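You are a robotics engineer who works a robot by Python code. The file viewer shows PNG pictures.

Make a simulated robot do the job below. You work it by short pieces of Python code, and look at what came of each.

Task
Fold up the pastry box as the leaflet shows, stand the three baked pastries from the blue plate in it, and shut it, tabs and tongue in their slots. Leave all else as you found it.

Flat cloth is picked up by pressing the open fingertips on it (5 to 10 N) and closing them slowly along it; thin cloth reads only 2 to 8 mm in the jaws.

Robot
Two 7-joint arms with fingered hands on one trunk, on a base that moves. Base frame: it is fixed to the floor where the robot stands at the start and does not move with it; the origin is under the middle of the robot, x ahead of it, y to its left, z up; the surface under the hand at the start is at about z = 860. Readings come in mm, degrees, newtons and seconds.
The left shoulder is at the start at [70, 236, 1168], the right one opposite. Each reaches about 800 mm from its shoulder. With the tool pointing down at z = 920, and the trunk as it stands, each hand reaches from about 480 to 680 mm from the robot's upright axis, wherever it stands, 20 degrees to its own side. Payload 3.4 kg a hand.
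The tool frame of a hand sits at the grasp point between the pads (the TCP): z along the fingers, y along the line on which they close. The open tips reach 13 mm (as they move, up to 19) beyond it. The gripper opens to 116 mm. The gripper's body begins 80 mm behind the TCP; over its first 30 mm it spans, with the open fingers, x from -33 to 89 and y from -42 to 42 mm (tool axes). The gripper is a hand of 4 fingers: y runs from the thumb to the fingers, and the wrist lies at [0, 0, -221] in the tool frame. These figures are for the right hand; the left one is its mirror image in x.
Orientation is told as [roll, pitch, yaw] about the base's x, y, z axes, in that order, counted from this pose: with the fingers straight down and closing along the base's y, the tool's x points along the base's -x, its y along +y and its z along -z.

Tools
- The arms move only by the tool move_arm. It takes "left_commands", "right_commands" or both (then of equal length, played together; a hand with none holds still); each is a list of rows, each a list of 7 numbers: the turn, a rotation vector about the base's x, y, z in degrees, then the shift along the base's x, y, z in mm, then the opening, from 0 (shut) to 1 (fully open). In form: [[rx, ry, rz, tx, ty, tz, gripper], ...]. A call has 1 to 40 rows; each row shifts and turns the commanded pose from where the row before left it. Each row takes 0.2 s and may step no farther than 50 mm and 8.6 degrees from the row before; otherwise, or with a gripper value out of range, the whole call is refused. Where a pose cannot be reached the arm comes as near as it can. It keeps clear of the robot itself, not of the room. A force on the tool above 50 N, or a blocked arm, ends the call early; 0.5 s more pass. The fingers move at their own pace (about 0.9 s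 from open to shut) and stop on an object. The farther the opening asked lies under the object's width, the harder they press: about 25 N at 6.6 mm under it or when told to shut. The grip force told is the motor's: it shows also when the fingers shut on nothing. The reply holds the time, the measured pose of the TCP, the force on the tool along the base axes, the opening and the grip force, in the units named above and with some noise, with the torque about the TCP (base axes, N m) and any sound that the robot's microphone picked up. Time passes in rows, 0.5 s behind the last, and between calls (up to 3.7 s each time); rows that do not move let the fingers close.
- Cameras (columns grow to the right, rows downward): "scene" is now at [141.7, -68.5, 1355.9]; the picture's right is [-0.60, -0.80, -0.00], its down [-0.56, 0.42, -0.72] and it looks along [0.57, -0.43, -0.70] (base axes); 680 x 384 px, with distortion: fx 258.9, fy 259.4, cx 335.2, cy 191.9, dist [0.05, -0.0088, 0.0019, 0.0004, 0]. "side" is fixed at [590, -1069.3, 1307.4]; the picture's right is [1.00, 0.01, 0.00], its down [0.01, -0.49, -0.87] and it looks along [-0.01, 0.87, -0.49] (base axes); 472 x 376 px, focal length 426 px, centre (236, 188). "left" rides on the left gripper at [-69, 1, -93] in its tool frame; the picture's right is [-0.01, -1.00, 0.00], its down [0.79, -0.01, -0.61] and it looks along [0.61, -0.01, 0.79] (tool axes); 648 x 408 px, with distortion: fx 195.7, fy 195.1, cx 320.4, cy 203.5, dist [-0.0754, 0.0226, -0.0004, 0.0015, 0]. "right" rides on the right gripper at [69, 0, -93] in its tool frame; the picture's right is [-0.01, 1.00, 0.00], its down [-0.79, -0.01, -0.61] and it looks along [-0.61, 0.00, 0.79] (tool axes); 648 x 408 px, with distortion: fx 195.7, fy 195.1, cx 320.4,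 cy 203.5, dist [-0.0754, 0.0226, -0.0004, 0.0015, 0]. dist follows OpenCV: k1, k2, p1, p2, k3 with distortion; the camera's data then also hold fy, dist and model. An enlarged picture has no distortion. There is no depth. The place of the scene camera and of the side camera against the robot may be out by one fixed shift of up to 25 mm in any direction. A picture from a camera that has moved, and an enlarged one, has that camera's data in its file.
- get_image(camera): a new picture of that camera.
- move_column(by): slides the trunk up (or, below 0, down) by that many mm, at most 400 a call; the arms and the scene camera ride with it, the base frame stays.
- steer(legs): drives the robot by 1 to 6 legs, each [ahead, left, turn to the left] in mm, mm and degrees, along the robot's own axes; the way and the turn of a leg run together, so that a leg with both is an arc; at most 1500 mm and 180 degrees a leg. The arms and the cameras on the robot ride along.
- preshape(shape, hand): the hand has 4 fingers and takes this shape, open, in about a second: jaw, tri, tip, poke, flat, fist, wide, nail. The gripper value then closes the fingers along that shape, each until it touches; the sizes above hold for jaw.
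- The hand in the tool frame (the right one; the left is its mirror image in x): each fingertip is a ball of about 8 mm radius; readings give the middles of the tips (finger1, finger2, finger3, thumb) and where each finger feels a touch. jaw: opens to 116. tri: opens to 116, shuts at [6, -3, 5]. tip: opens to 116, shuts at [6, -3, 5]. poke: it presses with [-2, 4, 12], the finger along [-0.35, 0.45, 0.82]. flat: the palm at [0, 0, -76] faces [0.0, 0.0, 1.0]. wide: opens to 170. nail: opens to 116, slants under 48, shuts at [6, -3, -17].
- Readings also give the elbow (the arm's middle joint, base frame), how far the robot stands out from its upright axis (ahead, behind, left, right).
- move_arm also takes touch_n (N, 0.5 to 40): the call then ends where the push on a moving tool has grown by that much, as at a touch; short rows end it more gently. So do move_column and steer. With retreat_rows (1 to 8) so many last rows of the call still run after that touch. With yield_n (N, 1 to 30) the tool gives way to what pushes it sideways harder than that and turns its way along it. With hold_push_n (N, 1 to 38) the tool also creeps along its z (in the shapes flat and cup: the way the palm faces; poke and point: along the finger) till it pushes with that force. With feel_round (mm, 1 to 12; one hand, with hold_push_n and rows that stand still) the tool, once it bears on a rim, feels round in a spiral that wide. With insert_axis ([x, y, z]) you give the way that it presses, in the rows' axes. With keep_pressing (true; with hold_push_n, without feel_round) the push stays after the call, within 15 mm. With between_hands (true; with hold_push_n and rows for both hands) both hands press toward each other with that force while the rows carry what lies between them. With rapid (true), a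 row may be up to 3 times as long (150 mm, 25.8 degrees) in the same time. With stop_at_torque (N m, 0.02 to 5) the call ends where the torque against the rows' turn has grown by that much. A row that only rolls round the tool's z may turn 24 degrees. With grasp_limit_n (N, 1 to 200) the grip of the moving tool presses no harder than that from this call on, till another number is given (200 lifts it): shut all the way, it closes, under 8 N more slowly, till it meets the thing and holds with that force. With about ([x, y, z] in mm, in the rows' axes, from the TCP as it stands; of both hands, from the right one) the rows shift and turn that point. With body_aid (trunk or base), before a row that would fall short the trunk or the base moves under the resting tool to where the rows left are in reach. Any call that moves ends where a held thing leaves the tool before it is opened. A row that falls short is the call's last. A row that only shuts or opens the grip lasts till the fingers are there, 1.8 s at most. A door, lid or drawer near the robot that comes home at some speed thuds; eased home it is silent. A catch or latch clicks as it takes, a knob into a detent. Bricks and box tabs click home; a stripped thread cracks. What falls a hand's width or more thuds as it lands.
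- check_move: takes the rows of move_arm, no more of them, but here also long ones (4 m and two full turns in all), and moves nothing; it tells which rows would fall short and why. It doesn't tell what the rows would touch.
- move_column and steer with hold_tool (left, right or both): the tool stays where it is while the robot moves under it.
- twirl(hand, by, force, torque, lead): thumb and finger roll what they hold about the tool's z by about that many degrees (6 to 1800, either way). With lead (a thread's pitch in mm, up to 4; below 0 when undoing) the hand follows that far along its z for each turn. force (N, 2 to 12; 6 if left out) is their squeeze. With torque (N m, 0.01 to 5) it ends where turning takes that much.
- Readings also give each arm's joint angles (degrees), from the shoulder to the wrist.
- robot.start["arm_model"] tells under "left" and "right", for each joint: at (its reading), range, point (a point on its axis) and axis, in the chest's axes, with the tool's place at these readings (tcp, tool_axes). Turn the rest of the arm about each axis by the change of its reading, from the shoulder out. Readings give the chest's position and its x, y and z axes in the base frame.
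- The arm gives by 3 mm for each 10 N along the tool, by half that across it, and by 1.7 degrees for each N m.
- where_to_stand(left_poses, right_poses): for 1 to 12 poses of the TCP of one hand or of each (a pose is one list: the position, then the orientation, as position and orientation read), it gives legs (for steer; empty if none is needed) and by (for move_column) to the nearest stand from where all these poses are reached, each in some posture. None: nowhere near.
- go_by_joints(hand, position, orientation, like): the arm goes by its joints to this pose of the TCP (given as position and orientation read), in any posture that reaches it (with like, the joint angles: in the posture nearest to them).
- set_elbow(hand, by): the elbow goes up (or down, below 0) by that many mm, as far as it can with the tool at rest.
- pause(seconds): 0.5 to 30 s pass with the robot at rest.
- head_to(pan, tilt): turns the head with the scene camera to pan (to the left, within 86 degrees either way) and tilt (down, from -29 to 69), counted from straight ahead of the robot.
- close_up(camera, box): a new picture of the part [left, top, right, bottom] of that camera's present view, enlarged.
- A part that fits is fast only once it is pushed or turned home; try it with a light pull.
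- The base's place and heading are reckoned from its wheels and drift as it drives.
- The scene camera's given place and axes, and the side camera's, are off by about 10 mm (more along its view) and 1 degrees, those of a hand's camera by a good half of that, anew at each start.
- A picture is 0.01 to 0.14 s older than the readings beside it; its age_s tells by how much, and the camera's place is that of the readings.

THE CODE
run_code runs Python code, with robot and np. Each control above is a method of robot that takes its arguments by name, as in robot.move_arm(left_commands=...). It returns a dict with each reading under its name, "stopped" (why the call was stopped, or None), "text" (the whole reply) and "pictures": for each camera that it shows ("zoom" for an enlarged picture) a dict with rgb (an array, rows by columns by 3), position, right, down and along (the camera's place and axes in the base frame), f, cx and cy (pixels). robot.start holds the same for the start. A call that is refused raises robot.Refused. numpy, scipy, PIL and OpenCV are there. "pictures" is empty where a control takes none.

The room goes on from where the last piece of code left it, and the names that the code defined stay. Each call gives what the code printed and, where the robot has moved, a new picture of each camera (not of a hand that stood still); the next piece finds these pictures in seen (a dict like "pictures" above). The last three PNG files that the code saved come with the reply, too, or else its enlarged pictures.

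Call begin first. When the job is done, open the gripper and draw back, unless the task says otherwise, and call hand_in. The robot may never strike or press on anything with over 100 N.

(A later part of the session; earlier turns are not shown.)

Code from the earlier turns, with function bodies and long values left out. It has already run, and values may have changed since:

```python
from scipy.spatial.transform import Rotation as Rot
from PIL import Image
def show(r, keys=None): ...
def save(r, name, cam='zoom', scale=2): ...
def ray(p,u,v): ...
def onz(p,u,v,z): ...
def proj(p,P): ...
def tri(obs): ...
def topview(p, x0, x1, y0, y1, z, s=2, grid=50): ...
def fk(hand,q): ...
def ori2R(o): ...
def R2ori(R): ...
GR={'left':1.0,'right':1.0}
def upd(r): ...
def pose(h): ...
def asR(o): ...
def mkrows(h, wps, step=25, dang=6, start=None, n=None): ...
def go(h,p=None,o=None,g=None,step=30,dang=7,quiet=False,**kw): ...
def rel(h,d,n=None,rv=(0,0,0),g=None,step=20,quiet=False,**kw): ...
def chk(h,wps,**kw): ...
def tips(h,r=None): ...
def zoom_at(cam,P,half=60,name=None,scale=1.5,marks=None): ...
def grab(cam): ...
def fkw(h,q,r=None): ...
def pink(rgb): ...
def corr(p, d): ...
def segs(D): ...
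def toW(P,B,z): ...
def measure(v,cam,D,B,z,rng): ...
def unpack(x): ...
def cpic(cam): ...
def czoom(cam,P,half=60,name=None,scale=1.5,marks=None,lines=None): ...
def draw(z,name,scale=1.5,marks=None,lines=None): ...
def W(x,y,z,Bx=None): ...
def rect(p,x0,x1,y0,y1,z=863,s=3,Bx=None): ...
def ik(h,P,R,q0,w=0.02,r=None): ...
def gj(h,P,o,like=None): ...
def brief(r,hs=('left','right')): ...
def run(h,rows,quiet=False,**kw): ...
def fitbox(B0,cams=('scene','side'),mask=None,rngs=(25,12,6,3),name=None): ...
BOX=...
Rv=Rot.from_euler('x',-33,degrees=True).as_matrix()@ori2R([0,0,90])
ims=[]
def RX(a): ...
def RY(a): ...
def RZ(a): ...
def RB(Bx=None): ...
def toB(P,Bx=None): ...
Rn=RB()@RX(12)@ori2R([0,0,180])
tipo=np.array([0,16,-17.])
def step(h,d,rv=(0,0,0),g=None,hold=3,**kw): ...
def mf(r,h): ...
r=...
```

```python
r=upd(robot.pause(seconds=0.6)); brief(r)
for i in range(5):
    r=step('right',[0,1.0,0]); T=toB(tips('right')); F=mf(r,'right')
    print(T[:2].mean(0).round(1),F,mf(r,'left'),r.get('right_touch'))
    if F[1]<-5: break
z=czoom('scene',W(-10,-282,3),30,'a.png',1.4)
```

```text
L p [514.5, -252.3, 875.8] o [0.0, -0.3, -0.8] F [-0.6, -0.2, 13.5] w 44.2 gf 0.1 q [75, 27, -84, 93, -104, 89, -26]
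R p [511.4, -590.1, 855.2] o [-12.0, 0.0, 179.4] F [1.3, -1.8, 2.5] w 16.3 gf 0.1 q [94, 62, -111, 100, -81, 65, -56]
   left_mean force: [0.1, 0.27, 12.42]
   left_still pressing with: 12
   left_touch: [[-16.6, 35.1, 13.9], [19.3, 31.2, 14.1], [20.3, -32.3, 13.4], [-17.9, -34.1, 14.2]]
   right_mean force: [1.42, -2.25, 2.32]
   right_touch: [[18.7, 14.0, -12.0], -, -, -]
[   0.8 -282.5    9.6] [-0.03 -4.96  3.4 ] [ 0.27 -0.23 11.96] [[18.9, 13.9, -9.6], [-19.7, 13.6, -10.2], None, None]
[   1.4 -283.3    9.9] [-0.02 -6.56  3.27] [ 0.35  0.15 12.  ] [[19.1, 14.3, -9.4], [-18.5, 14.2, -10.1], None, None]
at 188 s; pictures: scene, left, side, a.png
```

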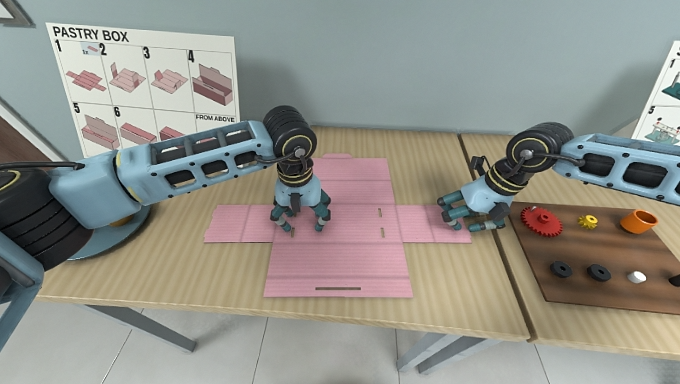

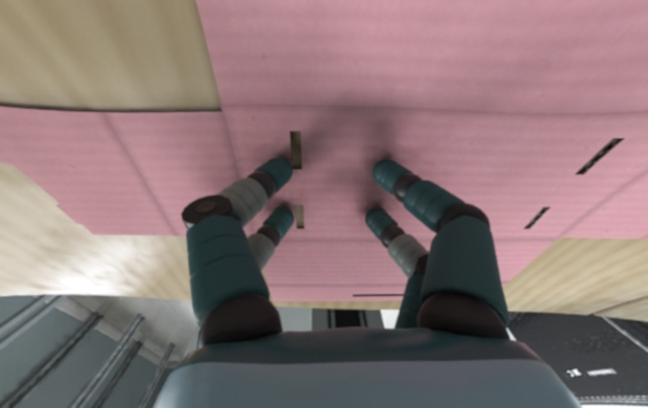

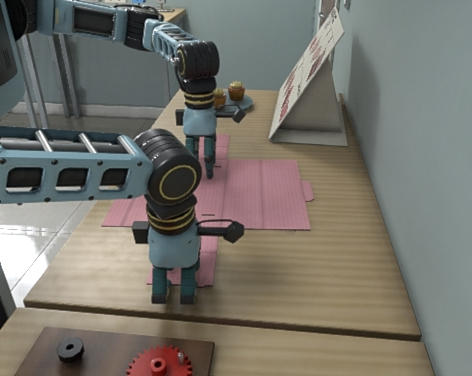

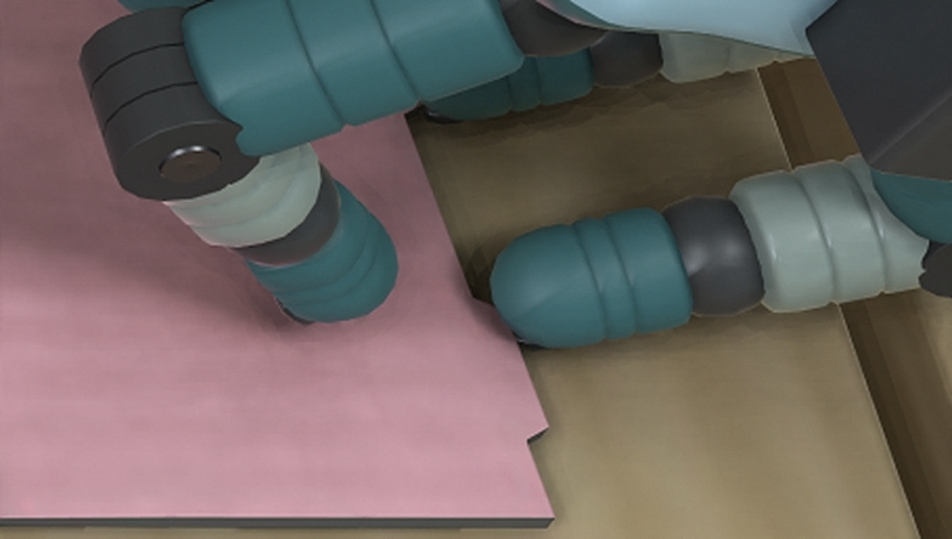

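```python
for i in range(5):
    r=step('right',[0,0.15*i,2.5],hold=2); T=toB(tips('right')); F=mf(r,'right')
    print(T[:2].mean(0).round(1),F,r.get('right_touch'))
z=czoom('scene',W(-10,-240,10),60,'a.png',1.4)
```

```text
[   2.1 -281.3   10.2] [ 0.   -3.77  0.11] [[19.8, 14.4, -8.9], [-19.1, 14.4, -9.3], None, None]
[   1.1 -280.5   14.1] [-0.27 -2.34 -0.16] [[20.6, 13.5, -9.0], [-19.0, 14.6, -10.5], None, None]
[   1.7 -280.3   15.1] [-0.57 -2.59  0.13] [[21.3, 15.3, -7.8], [-19.7, 14.1, -8.3], None, None]
[   1.3 -281.8   18. ] [ 0.67 -3.4  -0.11] [[20.4, 14.0, -7.9], [-18.5, 13.6, -9.0], None, None]
[   1.2 -279.    20.2] [ 0.72 -4.15 -0.05] [[20.5, 16.2, -8.7], [-18.7, 14.0, -9.3], None, None]
at 194 s; pictures: scene, right, side, a.png
```

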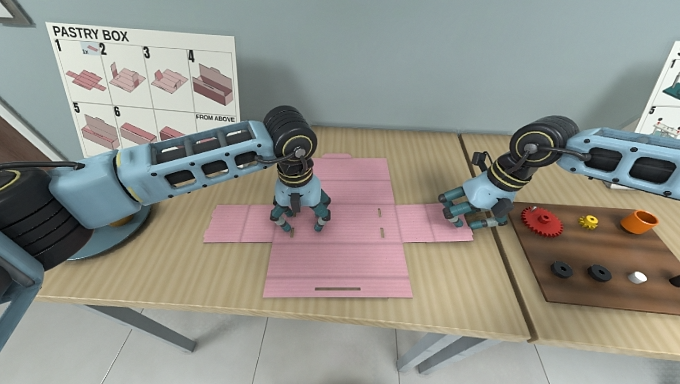

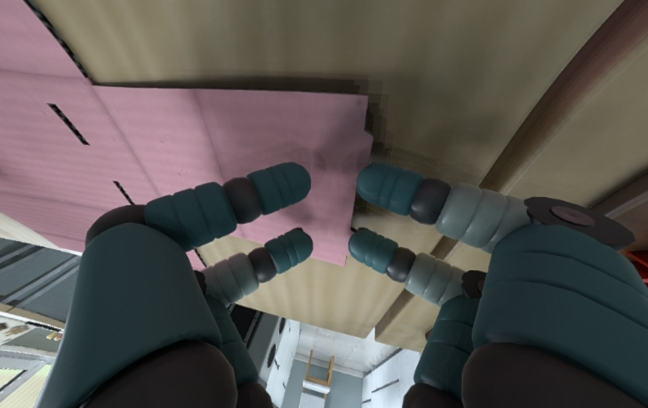

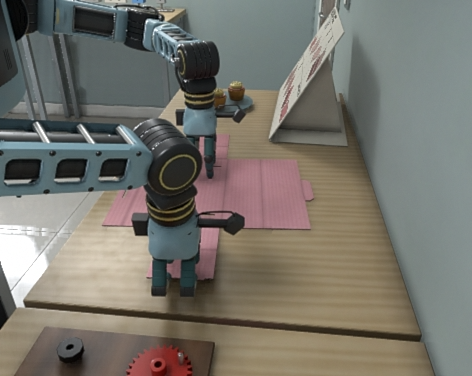

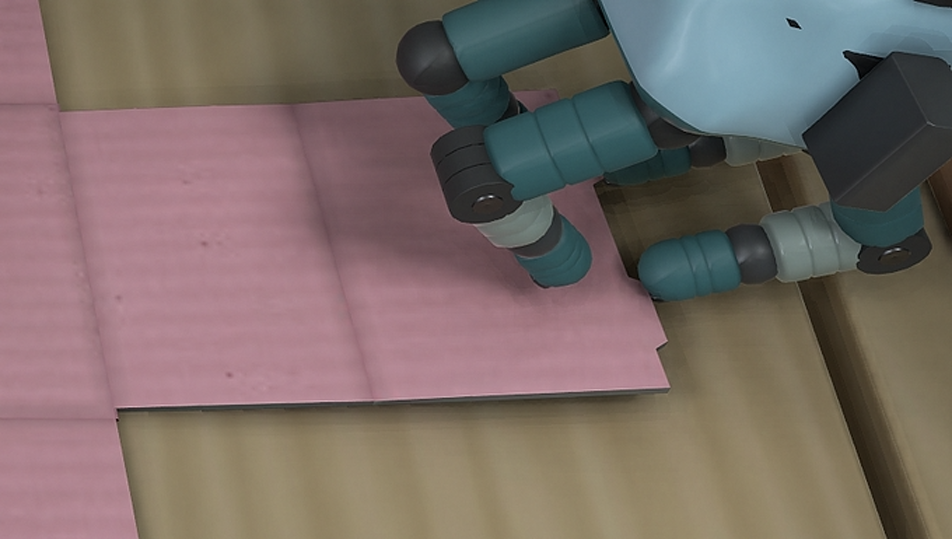

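```python
def arc_edge(h,hinge,out,th0,th1,dth=2.0,Ft=4.0,seg=2):
    # hinge: world point on the crease; out: world unit vector, horizontal, pointing outward; the nail rides with the tool
    up=np.array([0,0,1.]); th=th0; adj=0
    while th<th1-1e-6:
        rows=[]
        for j in range(seg):
            e=lambda t:out*np.cos(np.radians(t))+up*np.sin(np.radians(t))
            d=RAD*(e(th+dth)-e(th))-e(th)*adj/seg; th+=dth
            rows.append([0,0,0]+[float(a) for a in d]+[GR[h]])
        rows+=[[0,0,0,0,0,0,GR[h]]]*2
        r=upd(robot.move_arm(**{h+'_commands':rows})); F=mf(r,h)
        T=tips(h)[NP].mean(0)+[0,0,-8.5]-hinge; a=T@out; b=T[2]
        Fr=F@e(th); Fn=F@e(th+90)
        adj=float(np.clip((Ft-Fr)/4,-1,1))
        print(round(th,1),'meas',round(np.degrees(np.arctan2(b,a)),1),round(np.hypot(a,b),1),'Fr',round(Fr,1),'Fn',round(Fn,2),(r['stopped'] or '')[:60], 'short' in r['text'])
        if r['stopped'] and 'held thing' not in r['stopped']: break
    return th
NP=[0,1]; RAD=147
BOX=BOX+[0,1.5,0]
th=arc_edge('right',W(0,-135,2),RB()@np.array([0,-1.,0]),4.3,40.3)
z=czoom('scene',W(-10,-220,40),70,'a.png',1.4)
```

```text
8.3 meas 7.7 147.2 Fr 3.3 Fn -0.31  False
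12.3 meas 11.8 146.9 Fr 4.5 Fn -0.35  False
16.3 meas 16.5 146.2 Fr 3.8 Fn -0.56  False
20.3 meas 20.4 144.7 Fr 0.2 Fn -0.09  False
24.3 meas 24.5 144.7 Fr 0.1 Fn 0.56  False
28.3 meas 28.3 143.2 Fr -0.0 Fn 0.22  False
32.3 meas 32.3 142.9 Fr 0.0 Fn -0.02  False
36.3 meas 37.1 142.2 Fr -0.1 Fn -0.07  False
40.3 meas 40.9 141.8 Fr 0.1 Fn 0.39  False
at 205 s; pictures: scene, right, side, a.png
```

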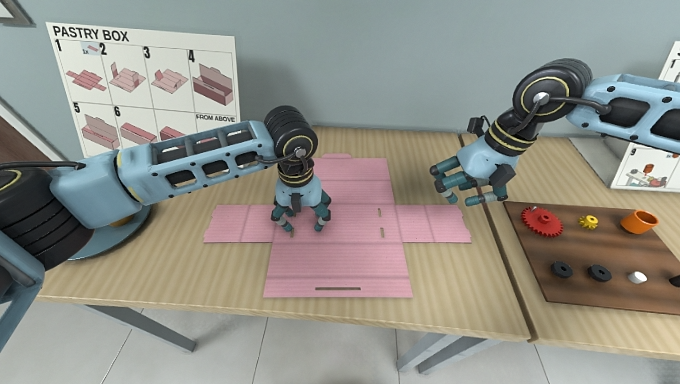

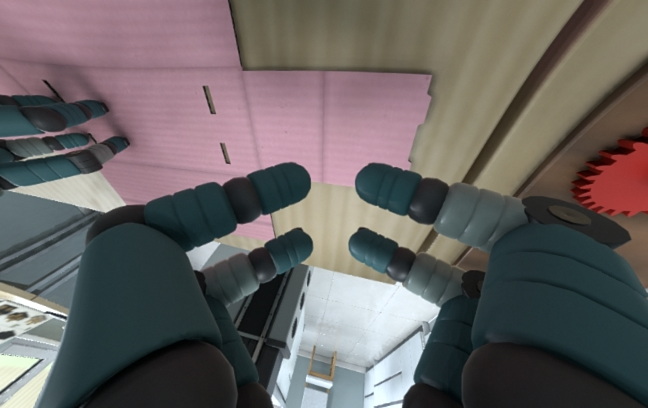

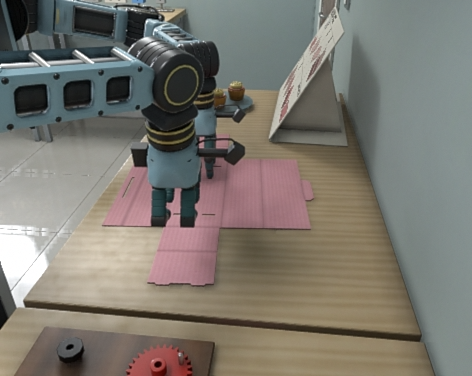

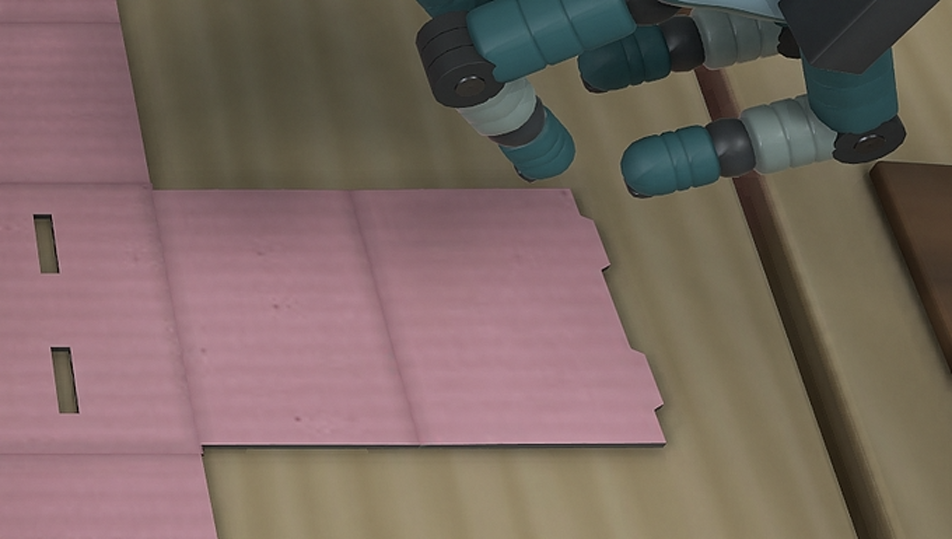

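```python
ANG=dict(R1=0,R2=0,L1=0,L2=0,F1=0,F2=0,B1=0,B2=0,B3=0)
ZH=1.4
def chain(side,A=None):
    A=ANG if A is None else A
    s0,Ls,ks={'R':(135,[68,75],['R1','R2']),'L':(135,[68,75],['L1','L2']),'F':(52,[71.5,36],['F1','F2']),'B':(52,[74.5,82.5,19],['B1','B2','B3'])}[side]
    P=[np.array([s0,ZH])]; t=0; T=[]
    for L,k in zip(Ls,ks):
        t+=A[k]; T.append(t); P.append(P[-1]+L*np.array([np.cos(np.radians(t)),np.sin(np.radians(t))]))
    return np.array(P),T
def SW(side,s,z,w=0):
    # s: outward distance from the floor's middle, w: along the crease (box x for the ends, box y for front and back)
    return {'R':W(w,-s,z),'L':W(w,s,z),'F':W(-s,w,z),'B':W(s,w,z)}[side]
def wire(sides='RLFB',A=None):
    Ls=[np.array([W(52,135,ZH),W(52,-135,ZH),W(-52,-135,ZH),W(-52,135,ZH),W(52,135,ZH)])]
    for sd in sides:
        P,T=chain(sd,A)
        for i in range(len(P)-1):
            w=49 if sd in'RL' else (40.5 if i==2 else 135)
            Ls.append(np.array([SW(sd,*P[i],w),SW(sd,*P[i+1],w),SW(sd,*P[i+1],-w),SW(sd,*P[i],-w)]))
    return Ls
BOX=fitbox(BOX,mask=lambda S:S[:,1]>-140,rngs=(6,3))
z1=czoom('side',W(0,-270,5),40); z2=czoom('scene',W(-20,-230,5),50)
a=draw(z1,None,1.3,lines=wire('R')); b=draw(z2,None,1.3*376/384,lines=wire('R'))
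def hcat(ims):
    H=max(i.shape[0] for i in ims); return np.hstack([np.pad(i,((0,H-i.shape[0]),(0,0),(0,0))) for i in ims])
Image.fromarray(hcat([a,b])).save('a.png')
```

```text
box [ 513.4 -325.1   -0.7] n 126 med 0.3
at 205 s; pictures: a.png
```

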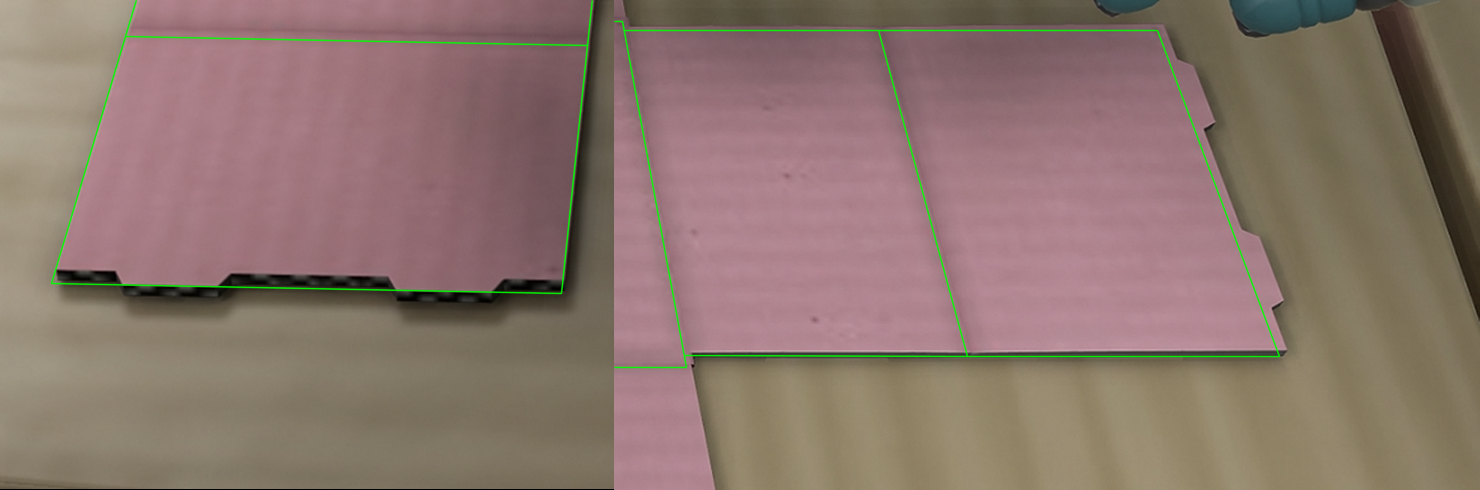

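```python
def axis_of(side):
    # rotation axis (world) that raises that side's flap, and the outward direction
    out=RB()@np.array({'R':[0,-1.,0],'L':[0,1.,0],'F':[-1.,0,0],'B':[1.,0,0]}[side])
    return np.cross(out,[0,0,1.]),out
def rotax(ax,a): return Rot.from_rotvec(np.array(ax)*a,degrees=True).as_matrix()
def poses2rows(h,poses,start=None):
    p,R=start if start is not None else pose(h); rows=[]
    for w in poses:
        p1,R1=w[0],w[1]; g=w[2] if len(w)>2 else GR[h]
        rows.append([float(a) for a in list(Rot.from_matrix(R1@R.T).as_rotvec(degrees=True))+list(p1-p)+[g]]); p,R=p1,R1
    return rows
def nail_down(h,side,s,Rn,tipo,w=0,g=0.15,z0=45):
    go(h,SW(side,s,z0,w)-Rn@tipo,Rn,g,quiet=True)
    go(h,SW(side,s,16,w)-Rn@tipo,Rn,g,quiet=True)
    for i in range(16):
        r=step(h,[0,0,-3 if i==0 else -1],hold=2); F=mf(r,h)
        if F[2]>2.0: break
    print('down',toB(tips(h)).round(1).tolist(),F)
def nail_in(h,side,Ft=5.5,first=3,n=14):
    ax,out=axis_of(side)
    for i in range(n):
        r=step(h,-out*(first if i==0 else 1.0),hold=2); F=mf(r,h)
        print(round(float(F@out),1),round(float(F[2]),1),end=' | ')
        if F@out>Ft: break
    print(toB(tips(h)).round(1).tolist(),r.get(h+'_touch'))
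def nail_arc(h,side,hinge_s,cp,thmax=36,n=12,extra=8,short=1.5):
    ax,out=axis_of(side); p0,R0_=pose(h); c0=p0+R0_@cp; H=SW(side,hinge_s,ZH); H=H+ax*((c0-H)@ax)
    v=c0-H; rad=np.linalg.norm(v); poses=[]
    for i in range(1,n+1):
        t=thmax*i/n; k=min(1,t/16)
        c=H+rotax(ax,t)@v*(1-short*k/rad); R=rotax(ax,t+extra*k)@R0_
        poses.append((c-R@cp,R))
    return poses2rows(h,poses,(p0,R0_))
Rn=RB()@RX(14)@ori2R([0,0,180])
nail_down('right','R',291,Rn,tipo)
nail_in('right','R')
rows=nail_arc('right','R',135,np.array([0,14,-9.]))
t=robot.check_move(right_commands=rows)['text']; print(t.split('\n')[0])
if 'every row' in t: r=run('right',rows+[[0,0,0,0,0,0,.15]]*2)
z=czoom('scene',W(-10,-200,40),80,'a.png',1.4)
```

```text
down [[17.7, -292.2, 7.3], [-19.6, -293.2, 6.6], [-20.2, -259.9, 14.2], [17.9, -260.5, 14.0]] [-0.79 -0.32  2.89]
2.1 5.1 | 1.9 5.0 | 1.4 3.6 | 1.4 4.0 | 1.5 4.1 | 1.3 3.9 | 1.6 4.0 | 2.9 4.4 | 4.3 5.0 | 6.2 5.5 | [[18.1, -283.5, 8.6], [-19.5, -282.5, 8.9], [-19.7, -249.6, 17.9], [18.4, -250.2, 17.6]] [[17.7, 14.5, -10.0], [-18.7, 13.7, -9.9], None, None]
every row is in reach
R p [508.8, -565.9, 926.6] o [29.7, 0.2, 179.3] F [-0.9, -1.1, -0.5] w 16.5 gf 0.0 q [105, 34, -117, 100, -94, 97, -26]
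   left_mean force: [0.41, -0.42, 12.03]
   left_still pressing with: 12
   left_touch: [[-17.6, 34.0, 14.3], [19.0, 35.1, 13.1], [18.8, -34.6, 13.0], -]
   right_mean force: [0.14, -0.22, 0.09]
at 230 s; pictures: scene, right, side, a.png
```

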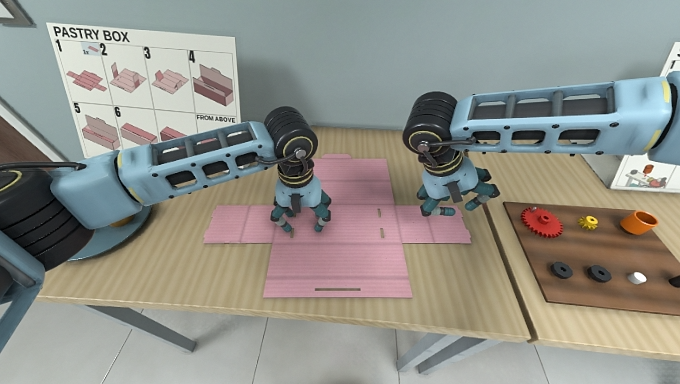

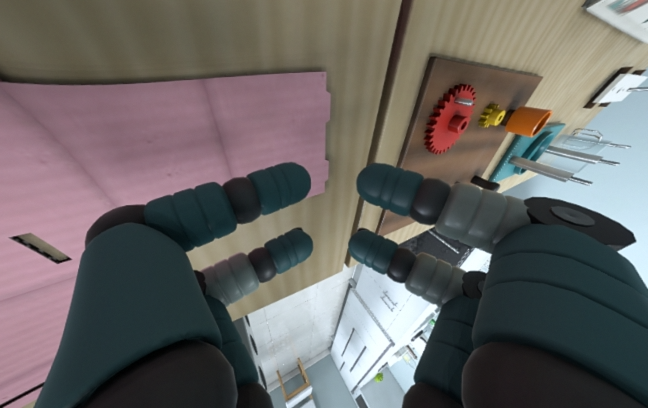

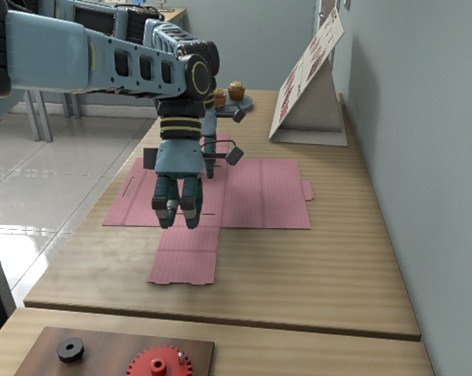

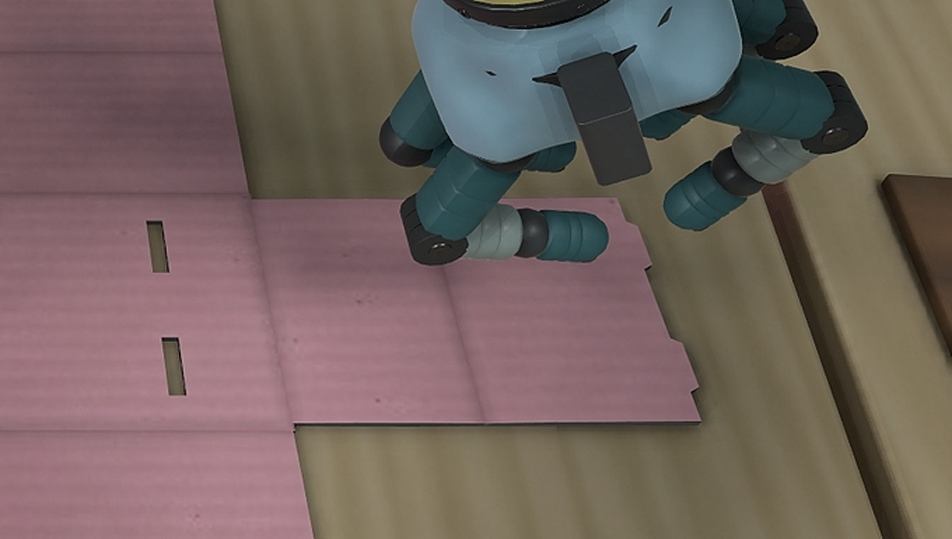

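```python
BOX=fitbox(BOX,mask=lambda S:S[:,1]>-140,rngs=(6,3))
z1=czoom('side',W(0,-270,5),40); z2=czoom('scene',W(-20,-230,5),50)
a=draw(z1,None,1.3,lines=wire('R')); b=draw(z2,None,1.3*376/384,lines=wire('R'))
Image.fromarray(hcat([a,b])).save('a.png')
```

```text
box [ 513.4 -324.2   -0.7] n 133 med 0.29
at 230 s; pictures: a.png
```

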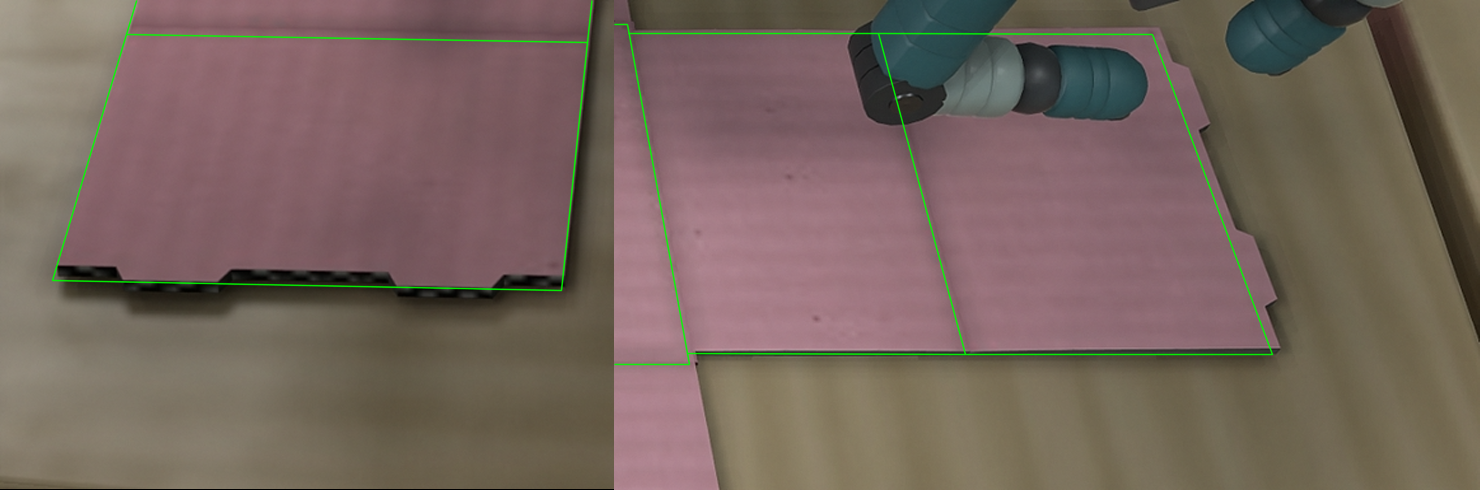

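```python
r=go('right',[500,-640,1000],[0,0,180],quiet=True)
z=czoom('scene',[400,-325,860],200)
im=topview(z,280,560,-660,10,860,s=1.8); Image.fromarray(im).save('a.png')
```

```text
at 232 s; pictures: scene, right, side, a.png
```

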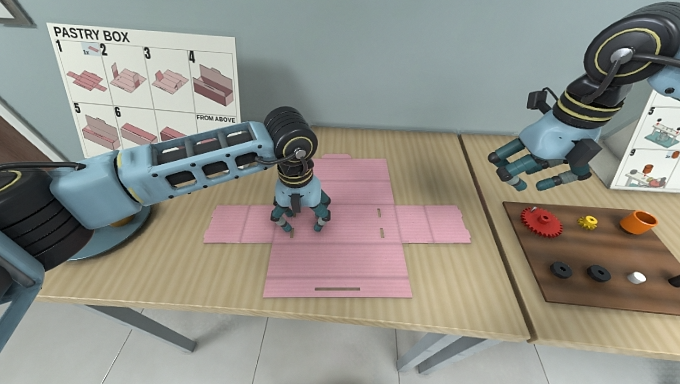

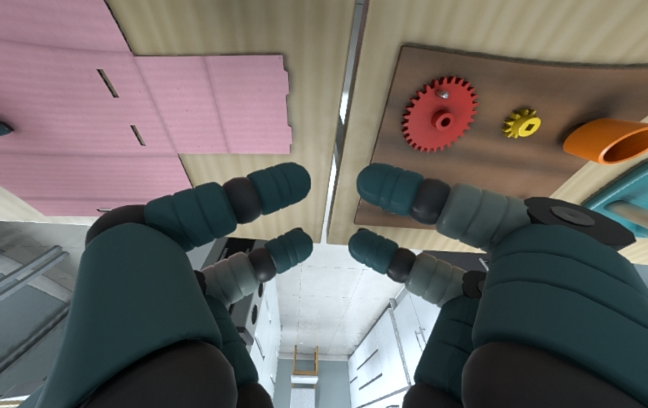

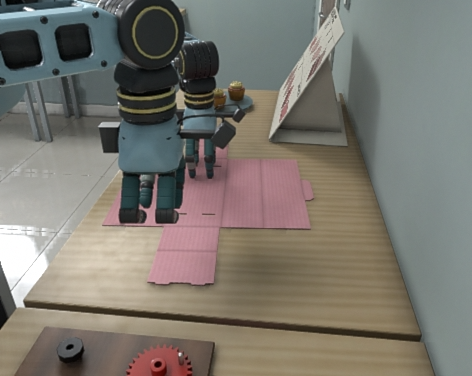

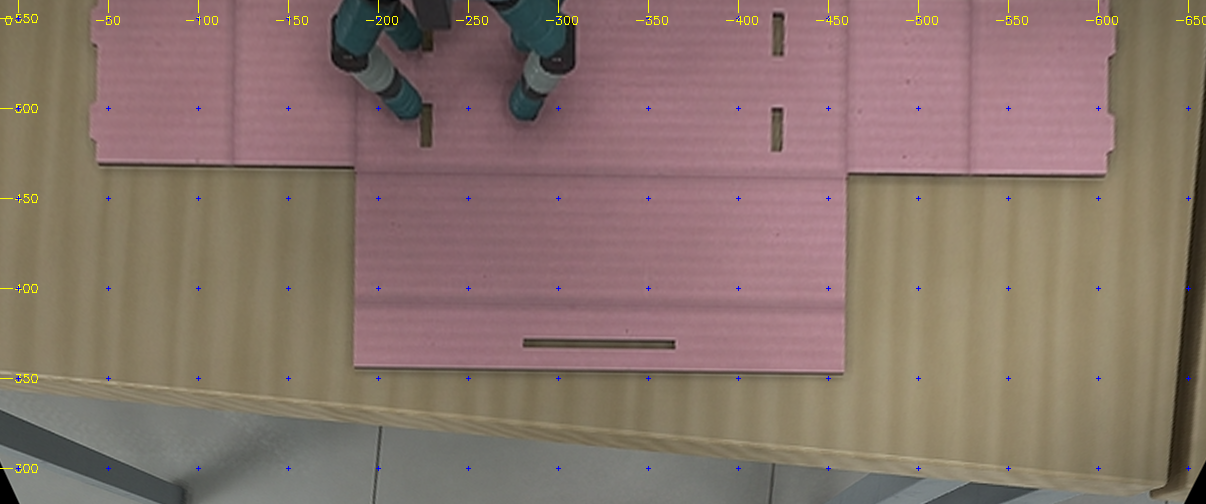

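```python
def drag(h,TG,yaw0,off=(0,0),g=0.9,iters=4,mask=None,eff=0.66):
    global BOX
    for k in range(iters):
        d=TG-BOX
        if np.linalg.norm(d[:2])<5 and abs(d[2])<1: break
        mv=d[:2]/eff; n=np.linalg.norm(mv); f=min(1,60/n); mv*=f; rot=d[2]/eff*f
        if pose(h)[0][2]<885: rel(h,[0,0,14],quiet=True)
        st=np.r_[W(off[0],off[1],0)[:2]-mv*0.16,884]
        go(h,st,[0,0,yaw0+BOX[2]],g,quiet=True)
        rel(h,[0,0,-7],n=3,quiet=True)
        run(h,[[0,0,0,0,0,0,g]]*6,hold_push_n=14,quiet=True)
        rel(h,[mv[0],mv[1],0],rv=[0,0,rot],n=max(4,int(np.linalg.norm(mv)/5)),hold_push_n=14,quiet=True)
        BOX=fitbox(BOX+np.r_[mv,rot]*eff,mask=mask)
    return rel(h,[0,0,30],quiet=True)
r=drag('left',np.array([458,-324,-3.]),0)
BOX=fitbox(BOX,rngs=(6,3))
z=czoom('scene',W(0,0,3),200,'a.png',1.2,lines=wire())
```

```text
box [ 481.  -324.9   -1. ] n 154 med 0.26
box [ 469.  -323.7   -1.4] n 158 med 0.26
STOP: stopped in row 1 (left hand): the held thing left the tool; the commanded pose is now the measured one
L p [453.4, -323.4, 881.5] o [-0.1, -0.2, -4.3] F [0.7, 0.0, 0.6] w 103.2 gf 0.1 q [75, 19, -86, 99, -104, 91, -14]
box [ 462.2 -324.1   -1.7] n 158 med 0.23
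box [ 461.  -324.    -1.9] n 158 med 0.27
box [ 461.  -324.    -1.9] n 161 med 0.26
at 259 s; pictures: scene, left, side, a.png
```

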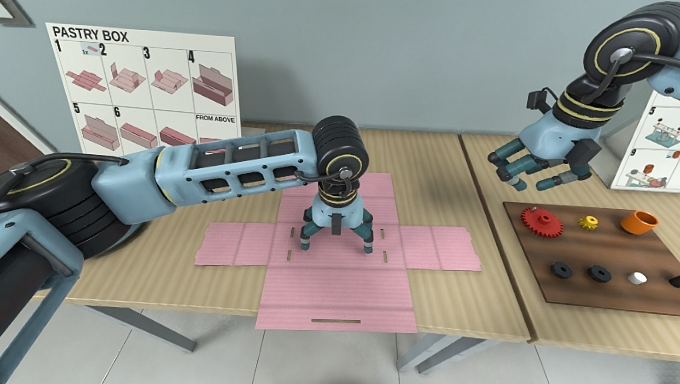

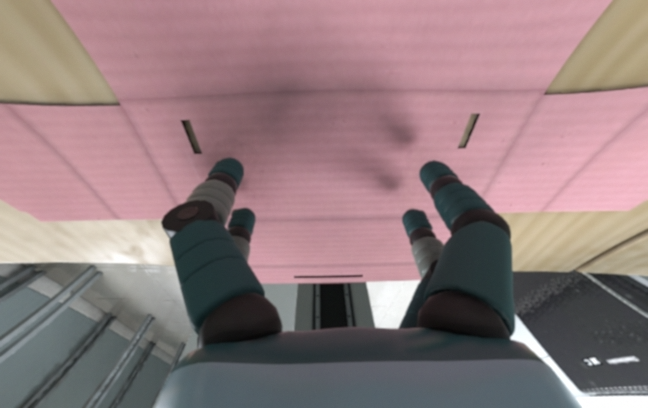

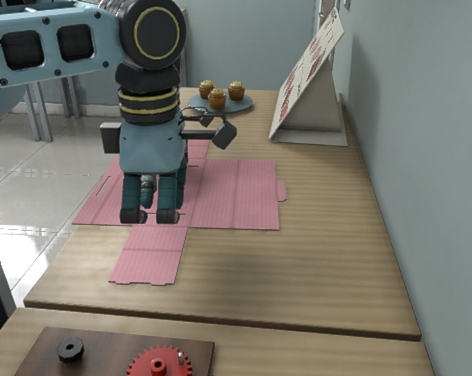

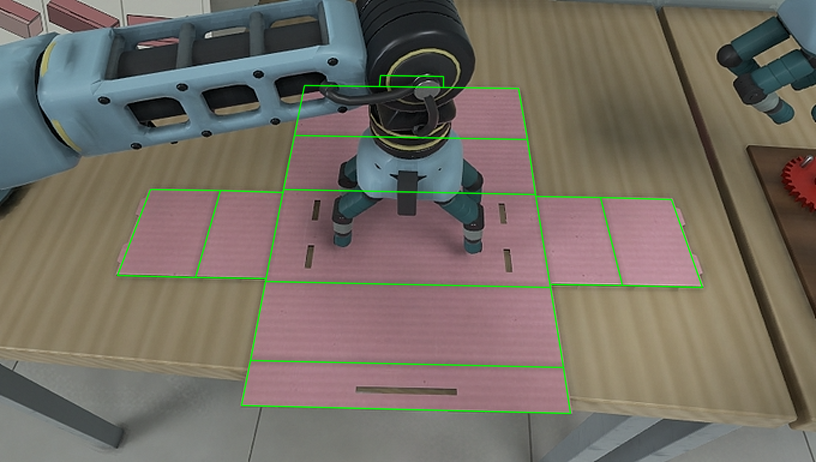

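```python
Rh=RB()@RY(-30)@ori2R([0,0,90]); tiph=np.array([0,26,-16.])
r=go('left',W(-100,0,120),[0,0,45],0.34,quiet=True)
r=upd(robot.preshape(shape='nail',hand='left')); GR['left']=1.0
run('left',[[0,0,0,0,0,0,.34]]*4,quiet=True)
Pa=W(-178,0,60)-Rh@tiph; Pb=W(-178,0,-13)-Rh@tiph
t=chk('left',[(Pa,Rh),(Pb,Rh)])
if 'every row' in t:
    r=go('left',Pa,Rh,quiet=True); r=go('left',W(-178,0,0)-Rh@tiph,Rh)
    print(toB(tips('left')).round(1))
r=upd(robot.preshape(shape='jaw',hand='right')); GR['right']=1.0
Ru=RB()@RX(45)@ori2R([0,0,180]); tipu=np.array([0,43,4.5])
r=go('right',SW('R',296,60)-Ru@tipu,Ru,0.6)
print(toB(tips('right')).round(1))
z=czoom('side',W(-160,0,20),60,'a.png',1.6,tips('left'))
```

```text
left hand would fall short: row 7 (row 7: the arm would meet the robot's body; short by 4.0 mm and 3.0 degrees; the last pose is in reach with the trunk moved by 50.0 mm; with body_aid the robot looks for a place from which the rows are in reach)
R p [452.5, -591.6, 953.4] o [-44.9, 0.2, 177.9] F [-0.1, -0.3, 0.2] w 69.4 gf 0.2 q [97, 86, -107, 108, -48, 66, -80]
[[  20.  -294.2   59.8]
 [ -18.4 -295.3   59.5]
 [ -18.1 -233.4  120.8]
 [  19.5 -233.7  119.9]]
at 268 s; pictures: scene, right, left, side, a.png
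```

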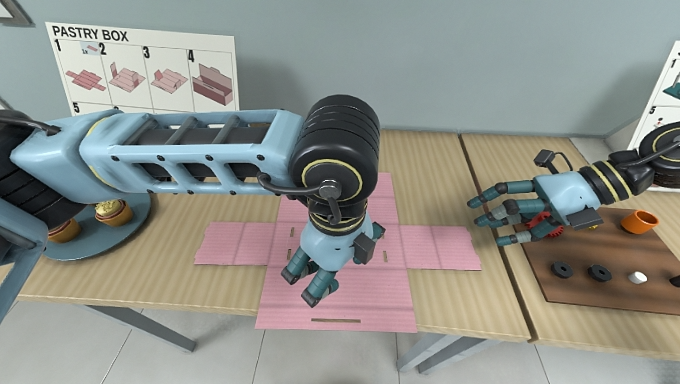

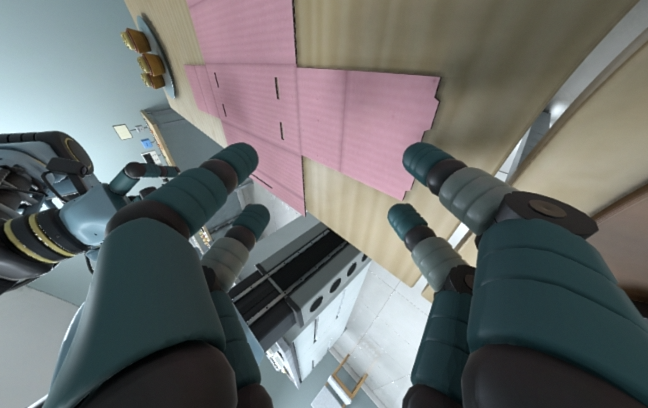

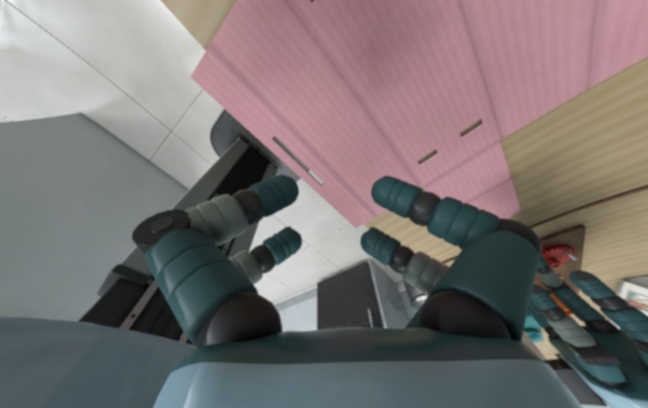

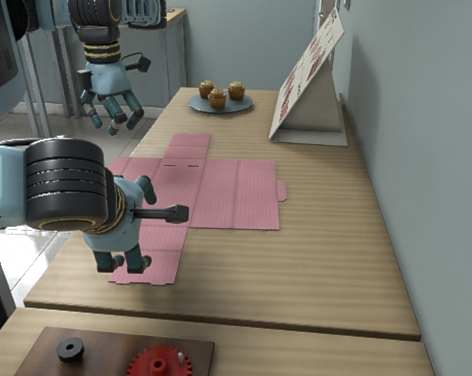

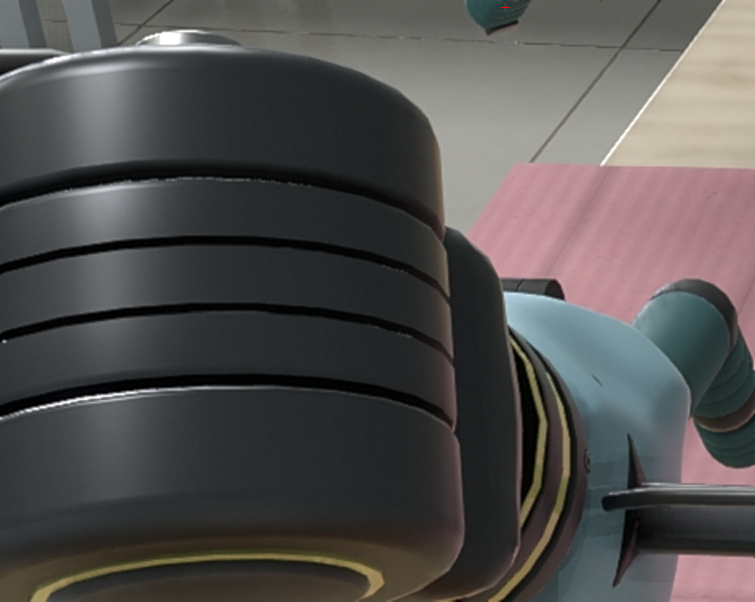

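```python
r=go('right',SW('R',330,130)-Ru@tipu,Ru,quiet=True)
r=upd(robot.steer(legs=[[-60,0,0]])); print(r['robot x, y, heading'],r['stopped'])
r=go('left',[330,-100,1030],[0,0,45],quiet=True)
r=go('right',[400,-700,1060],Ru,quiet=True)
r=upd(robot.head_to(pan=0,tilt=50))
B1=fitbox(BOX,cams=('scene',),rngs=(12,6,3)); B2=fitbox(BOX,cams=('side',),rngs=(12,6,3))
Image.fromarray(draw(czoom('scene',W(0,0,3),200),None,1.0,lines=wire())).save('a.png')
```

```text
[-17.8, -327.2, -0.2] None
box [ 460.9 -323.5   -1.9] n 107 med 0.32
box [ 461.1 -323.8   -1.9] n 107 med 0.17
at 276 s; pictures: scene, right, left, side, a.png
```

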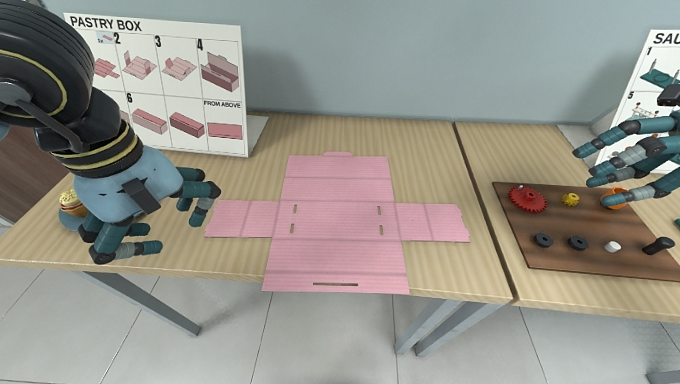

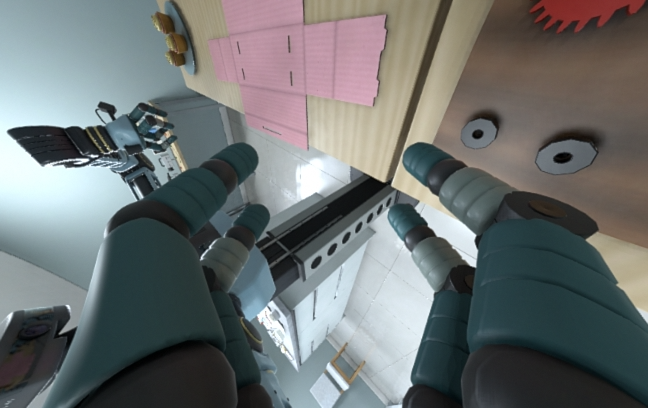

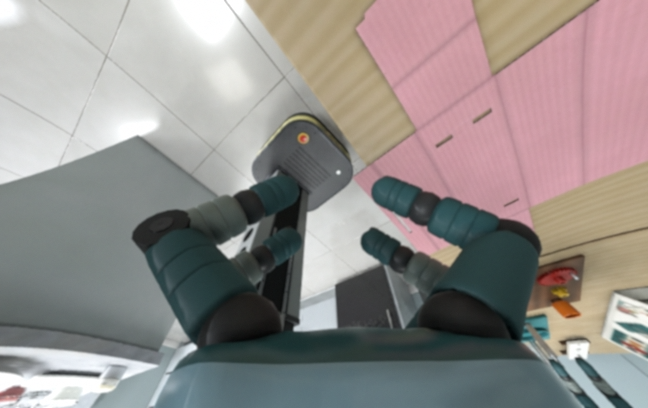

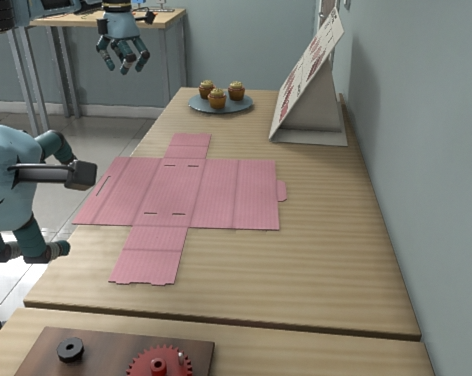

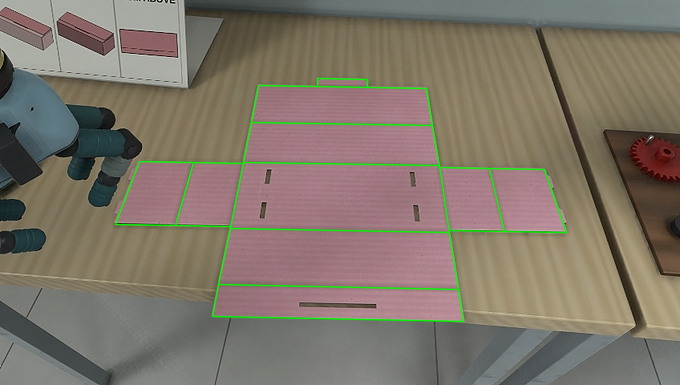

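```python
BOX=(B1+B2)/2
Rh=RB()@RY(-33)@ori2R([0,0,90])
Pa=W(-172,0,60)-Rh@tiph; Pb=W(-172,0,-12)-Rh@tiph
t=chk('left',[(Pa,Rh),(Pb,Rh)])
if 'every row' in t:
    r=go('left',Pa,Rh,quiet=True); r=go('left',W(-172,0,5)-Rh@tiph,Rh,quiet=True); r=go('left',Pb,Rh,step=5,touch_n=3,quiet=True)
    print(toB(tips('left')).round(1))
    r=go('left',W(-149,0,-12)-Rh@tiph,Rh,step=4,touch_n=2)
    print(toB(tips('left')).round(1))
z=czoom('side',W(-140,0,20),60,'a.png',1.6,tips('left'))
```

```text
every row is in reach
[[-172.5   19.5  -11.8]
 [-172.   -17.7  -11.6]
 [-129.   -18.1   16.9]
 [-129.3   18.    16.5]]
L p [342.7, -320.5, 849.6] o [-32.9, 0.1, 88.1] F [0.2, 0.5, -1.1] w 38.5 gf 0.0 q [80, 17, -111, 126, -142, 90, 115]
[[-149.2   18.1  -11. ]
 [-148.6  -19.1  -10.9]
 [-105.4  -19.5   17.4]
 [-105.8   16.6   17.1]]
at 282 s; pictures: scene, left, side, a.png
```

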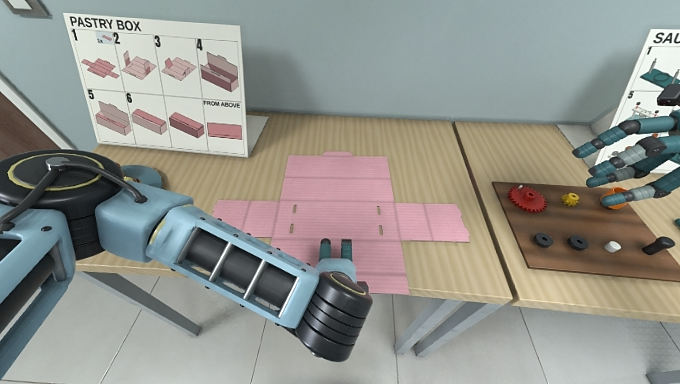

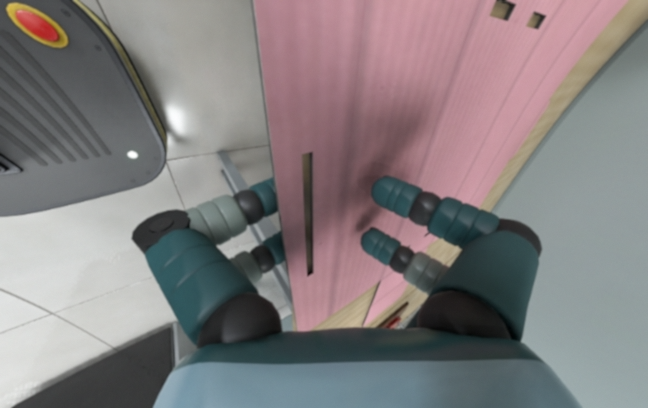

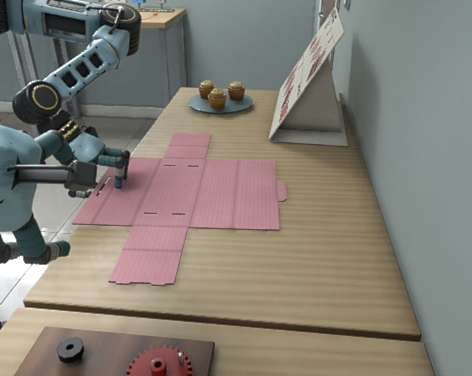

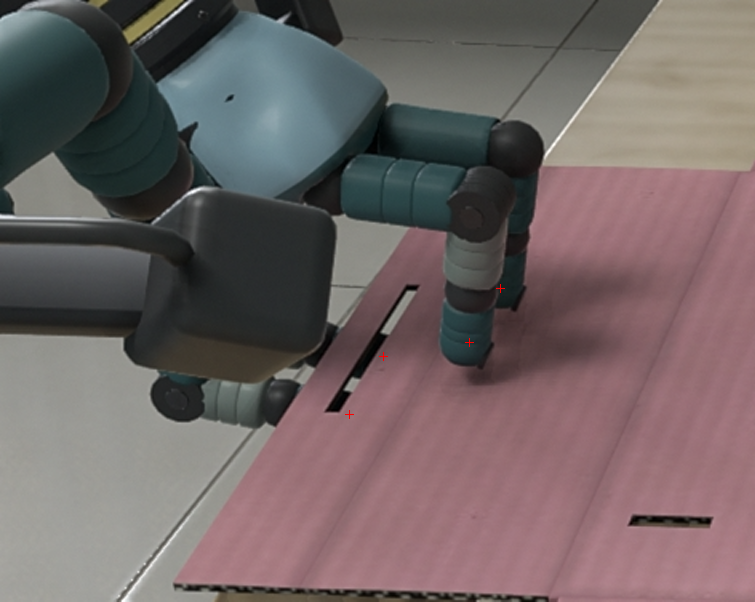

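```python
r=rel('left',[0,0,10],n=3,quiet=True)
r=rel('left',[9,0,62],n=10)
Ru=RB()@RX(45)@ori2R([0,0,180])
r=go('right',SW('R',303,70,-8)-Ru@tipu,Ru,0.6,quiet=True)
r=go('right',SW('R',303,13,-8)-Ru@tipu,Ru,0.6,step=10)
print(toB(tips('right')).round(1))
z=czoom('scene',W(-30,-200,30),90,'a.png',1.5,marks=[W(-49,-278,0),W(-49,-278,45),W(49,-278,0),W(49,-278,30)])
```

```text
L p [352.0, -320.1, 920.9] o [-33.1, 0.1, 88.1] F [0.6, 1.1, -0.5] w 38.7 gf 0.0 q [87, 19, -101, 130, -131, 94, 111]
R p [443.9, -600.3, 906.0] o [-44.9, 0.0, 177.9] F [0.3, 0.5, 0.9] w 69.5 gf 0.1 q [86, 74, -104, 91, -44, 64, -89]
[[  11.6 -303.6   12.3]
 [ -26.8 -304.6   12.2]
 [ -26.3 -242.7   73.4]
 [  11.3 -243.    72.4]]
at 289 s; pictures: scene, right, left, side, a.png
```

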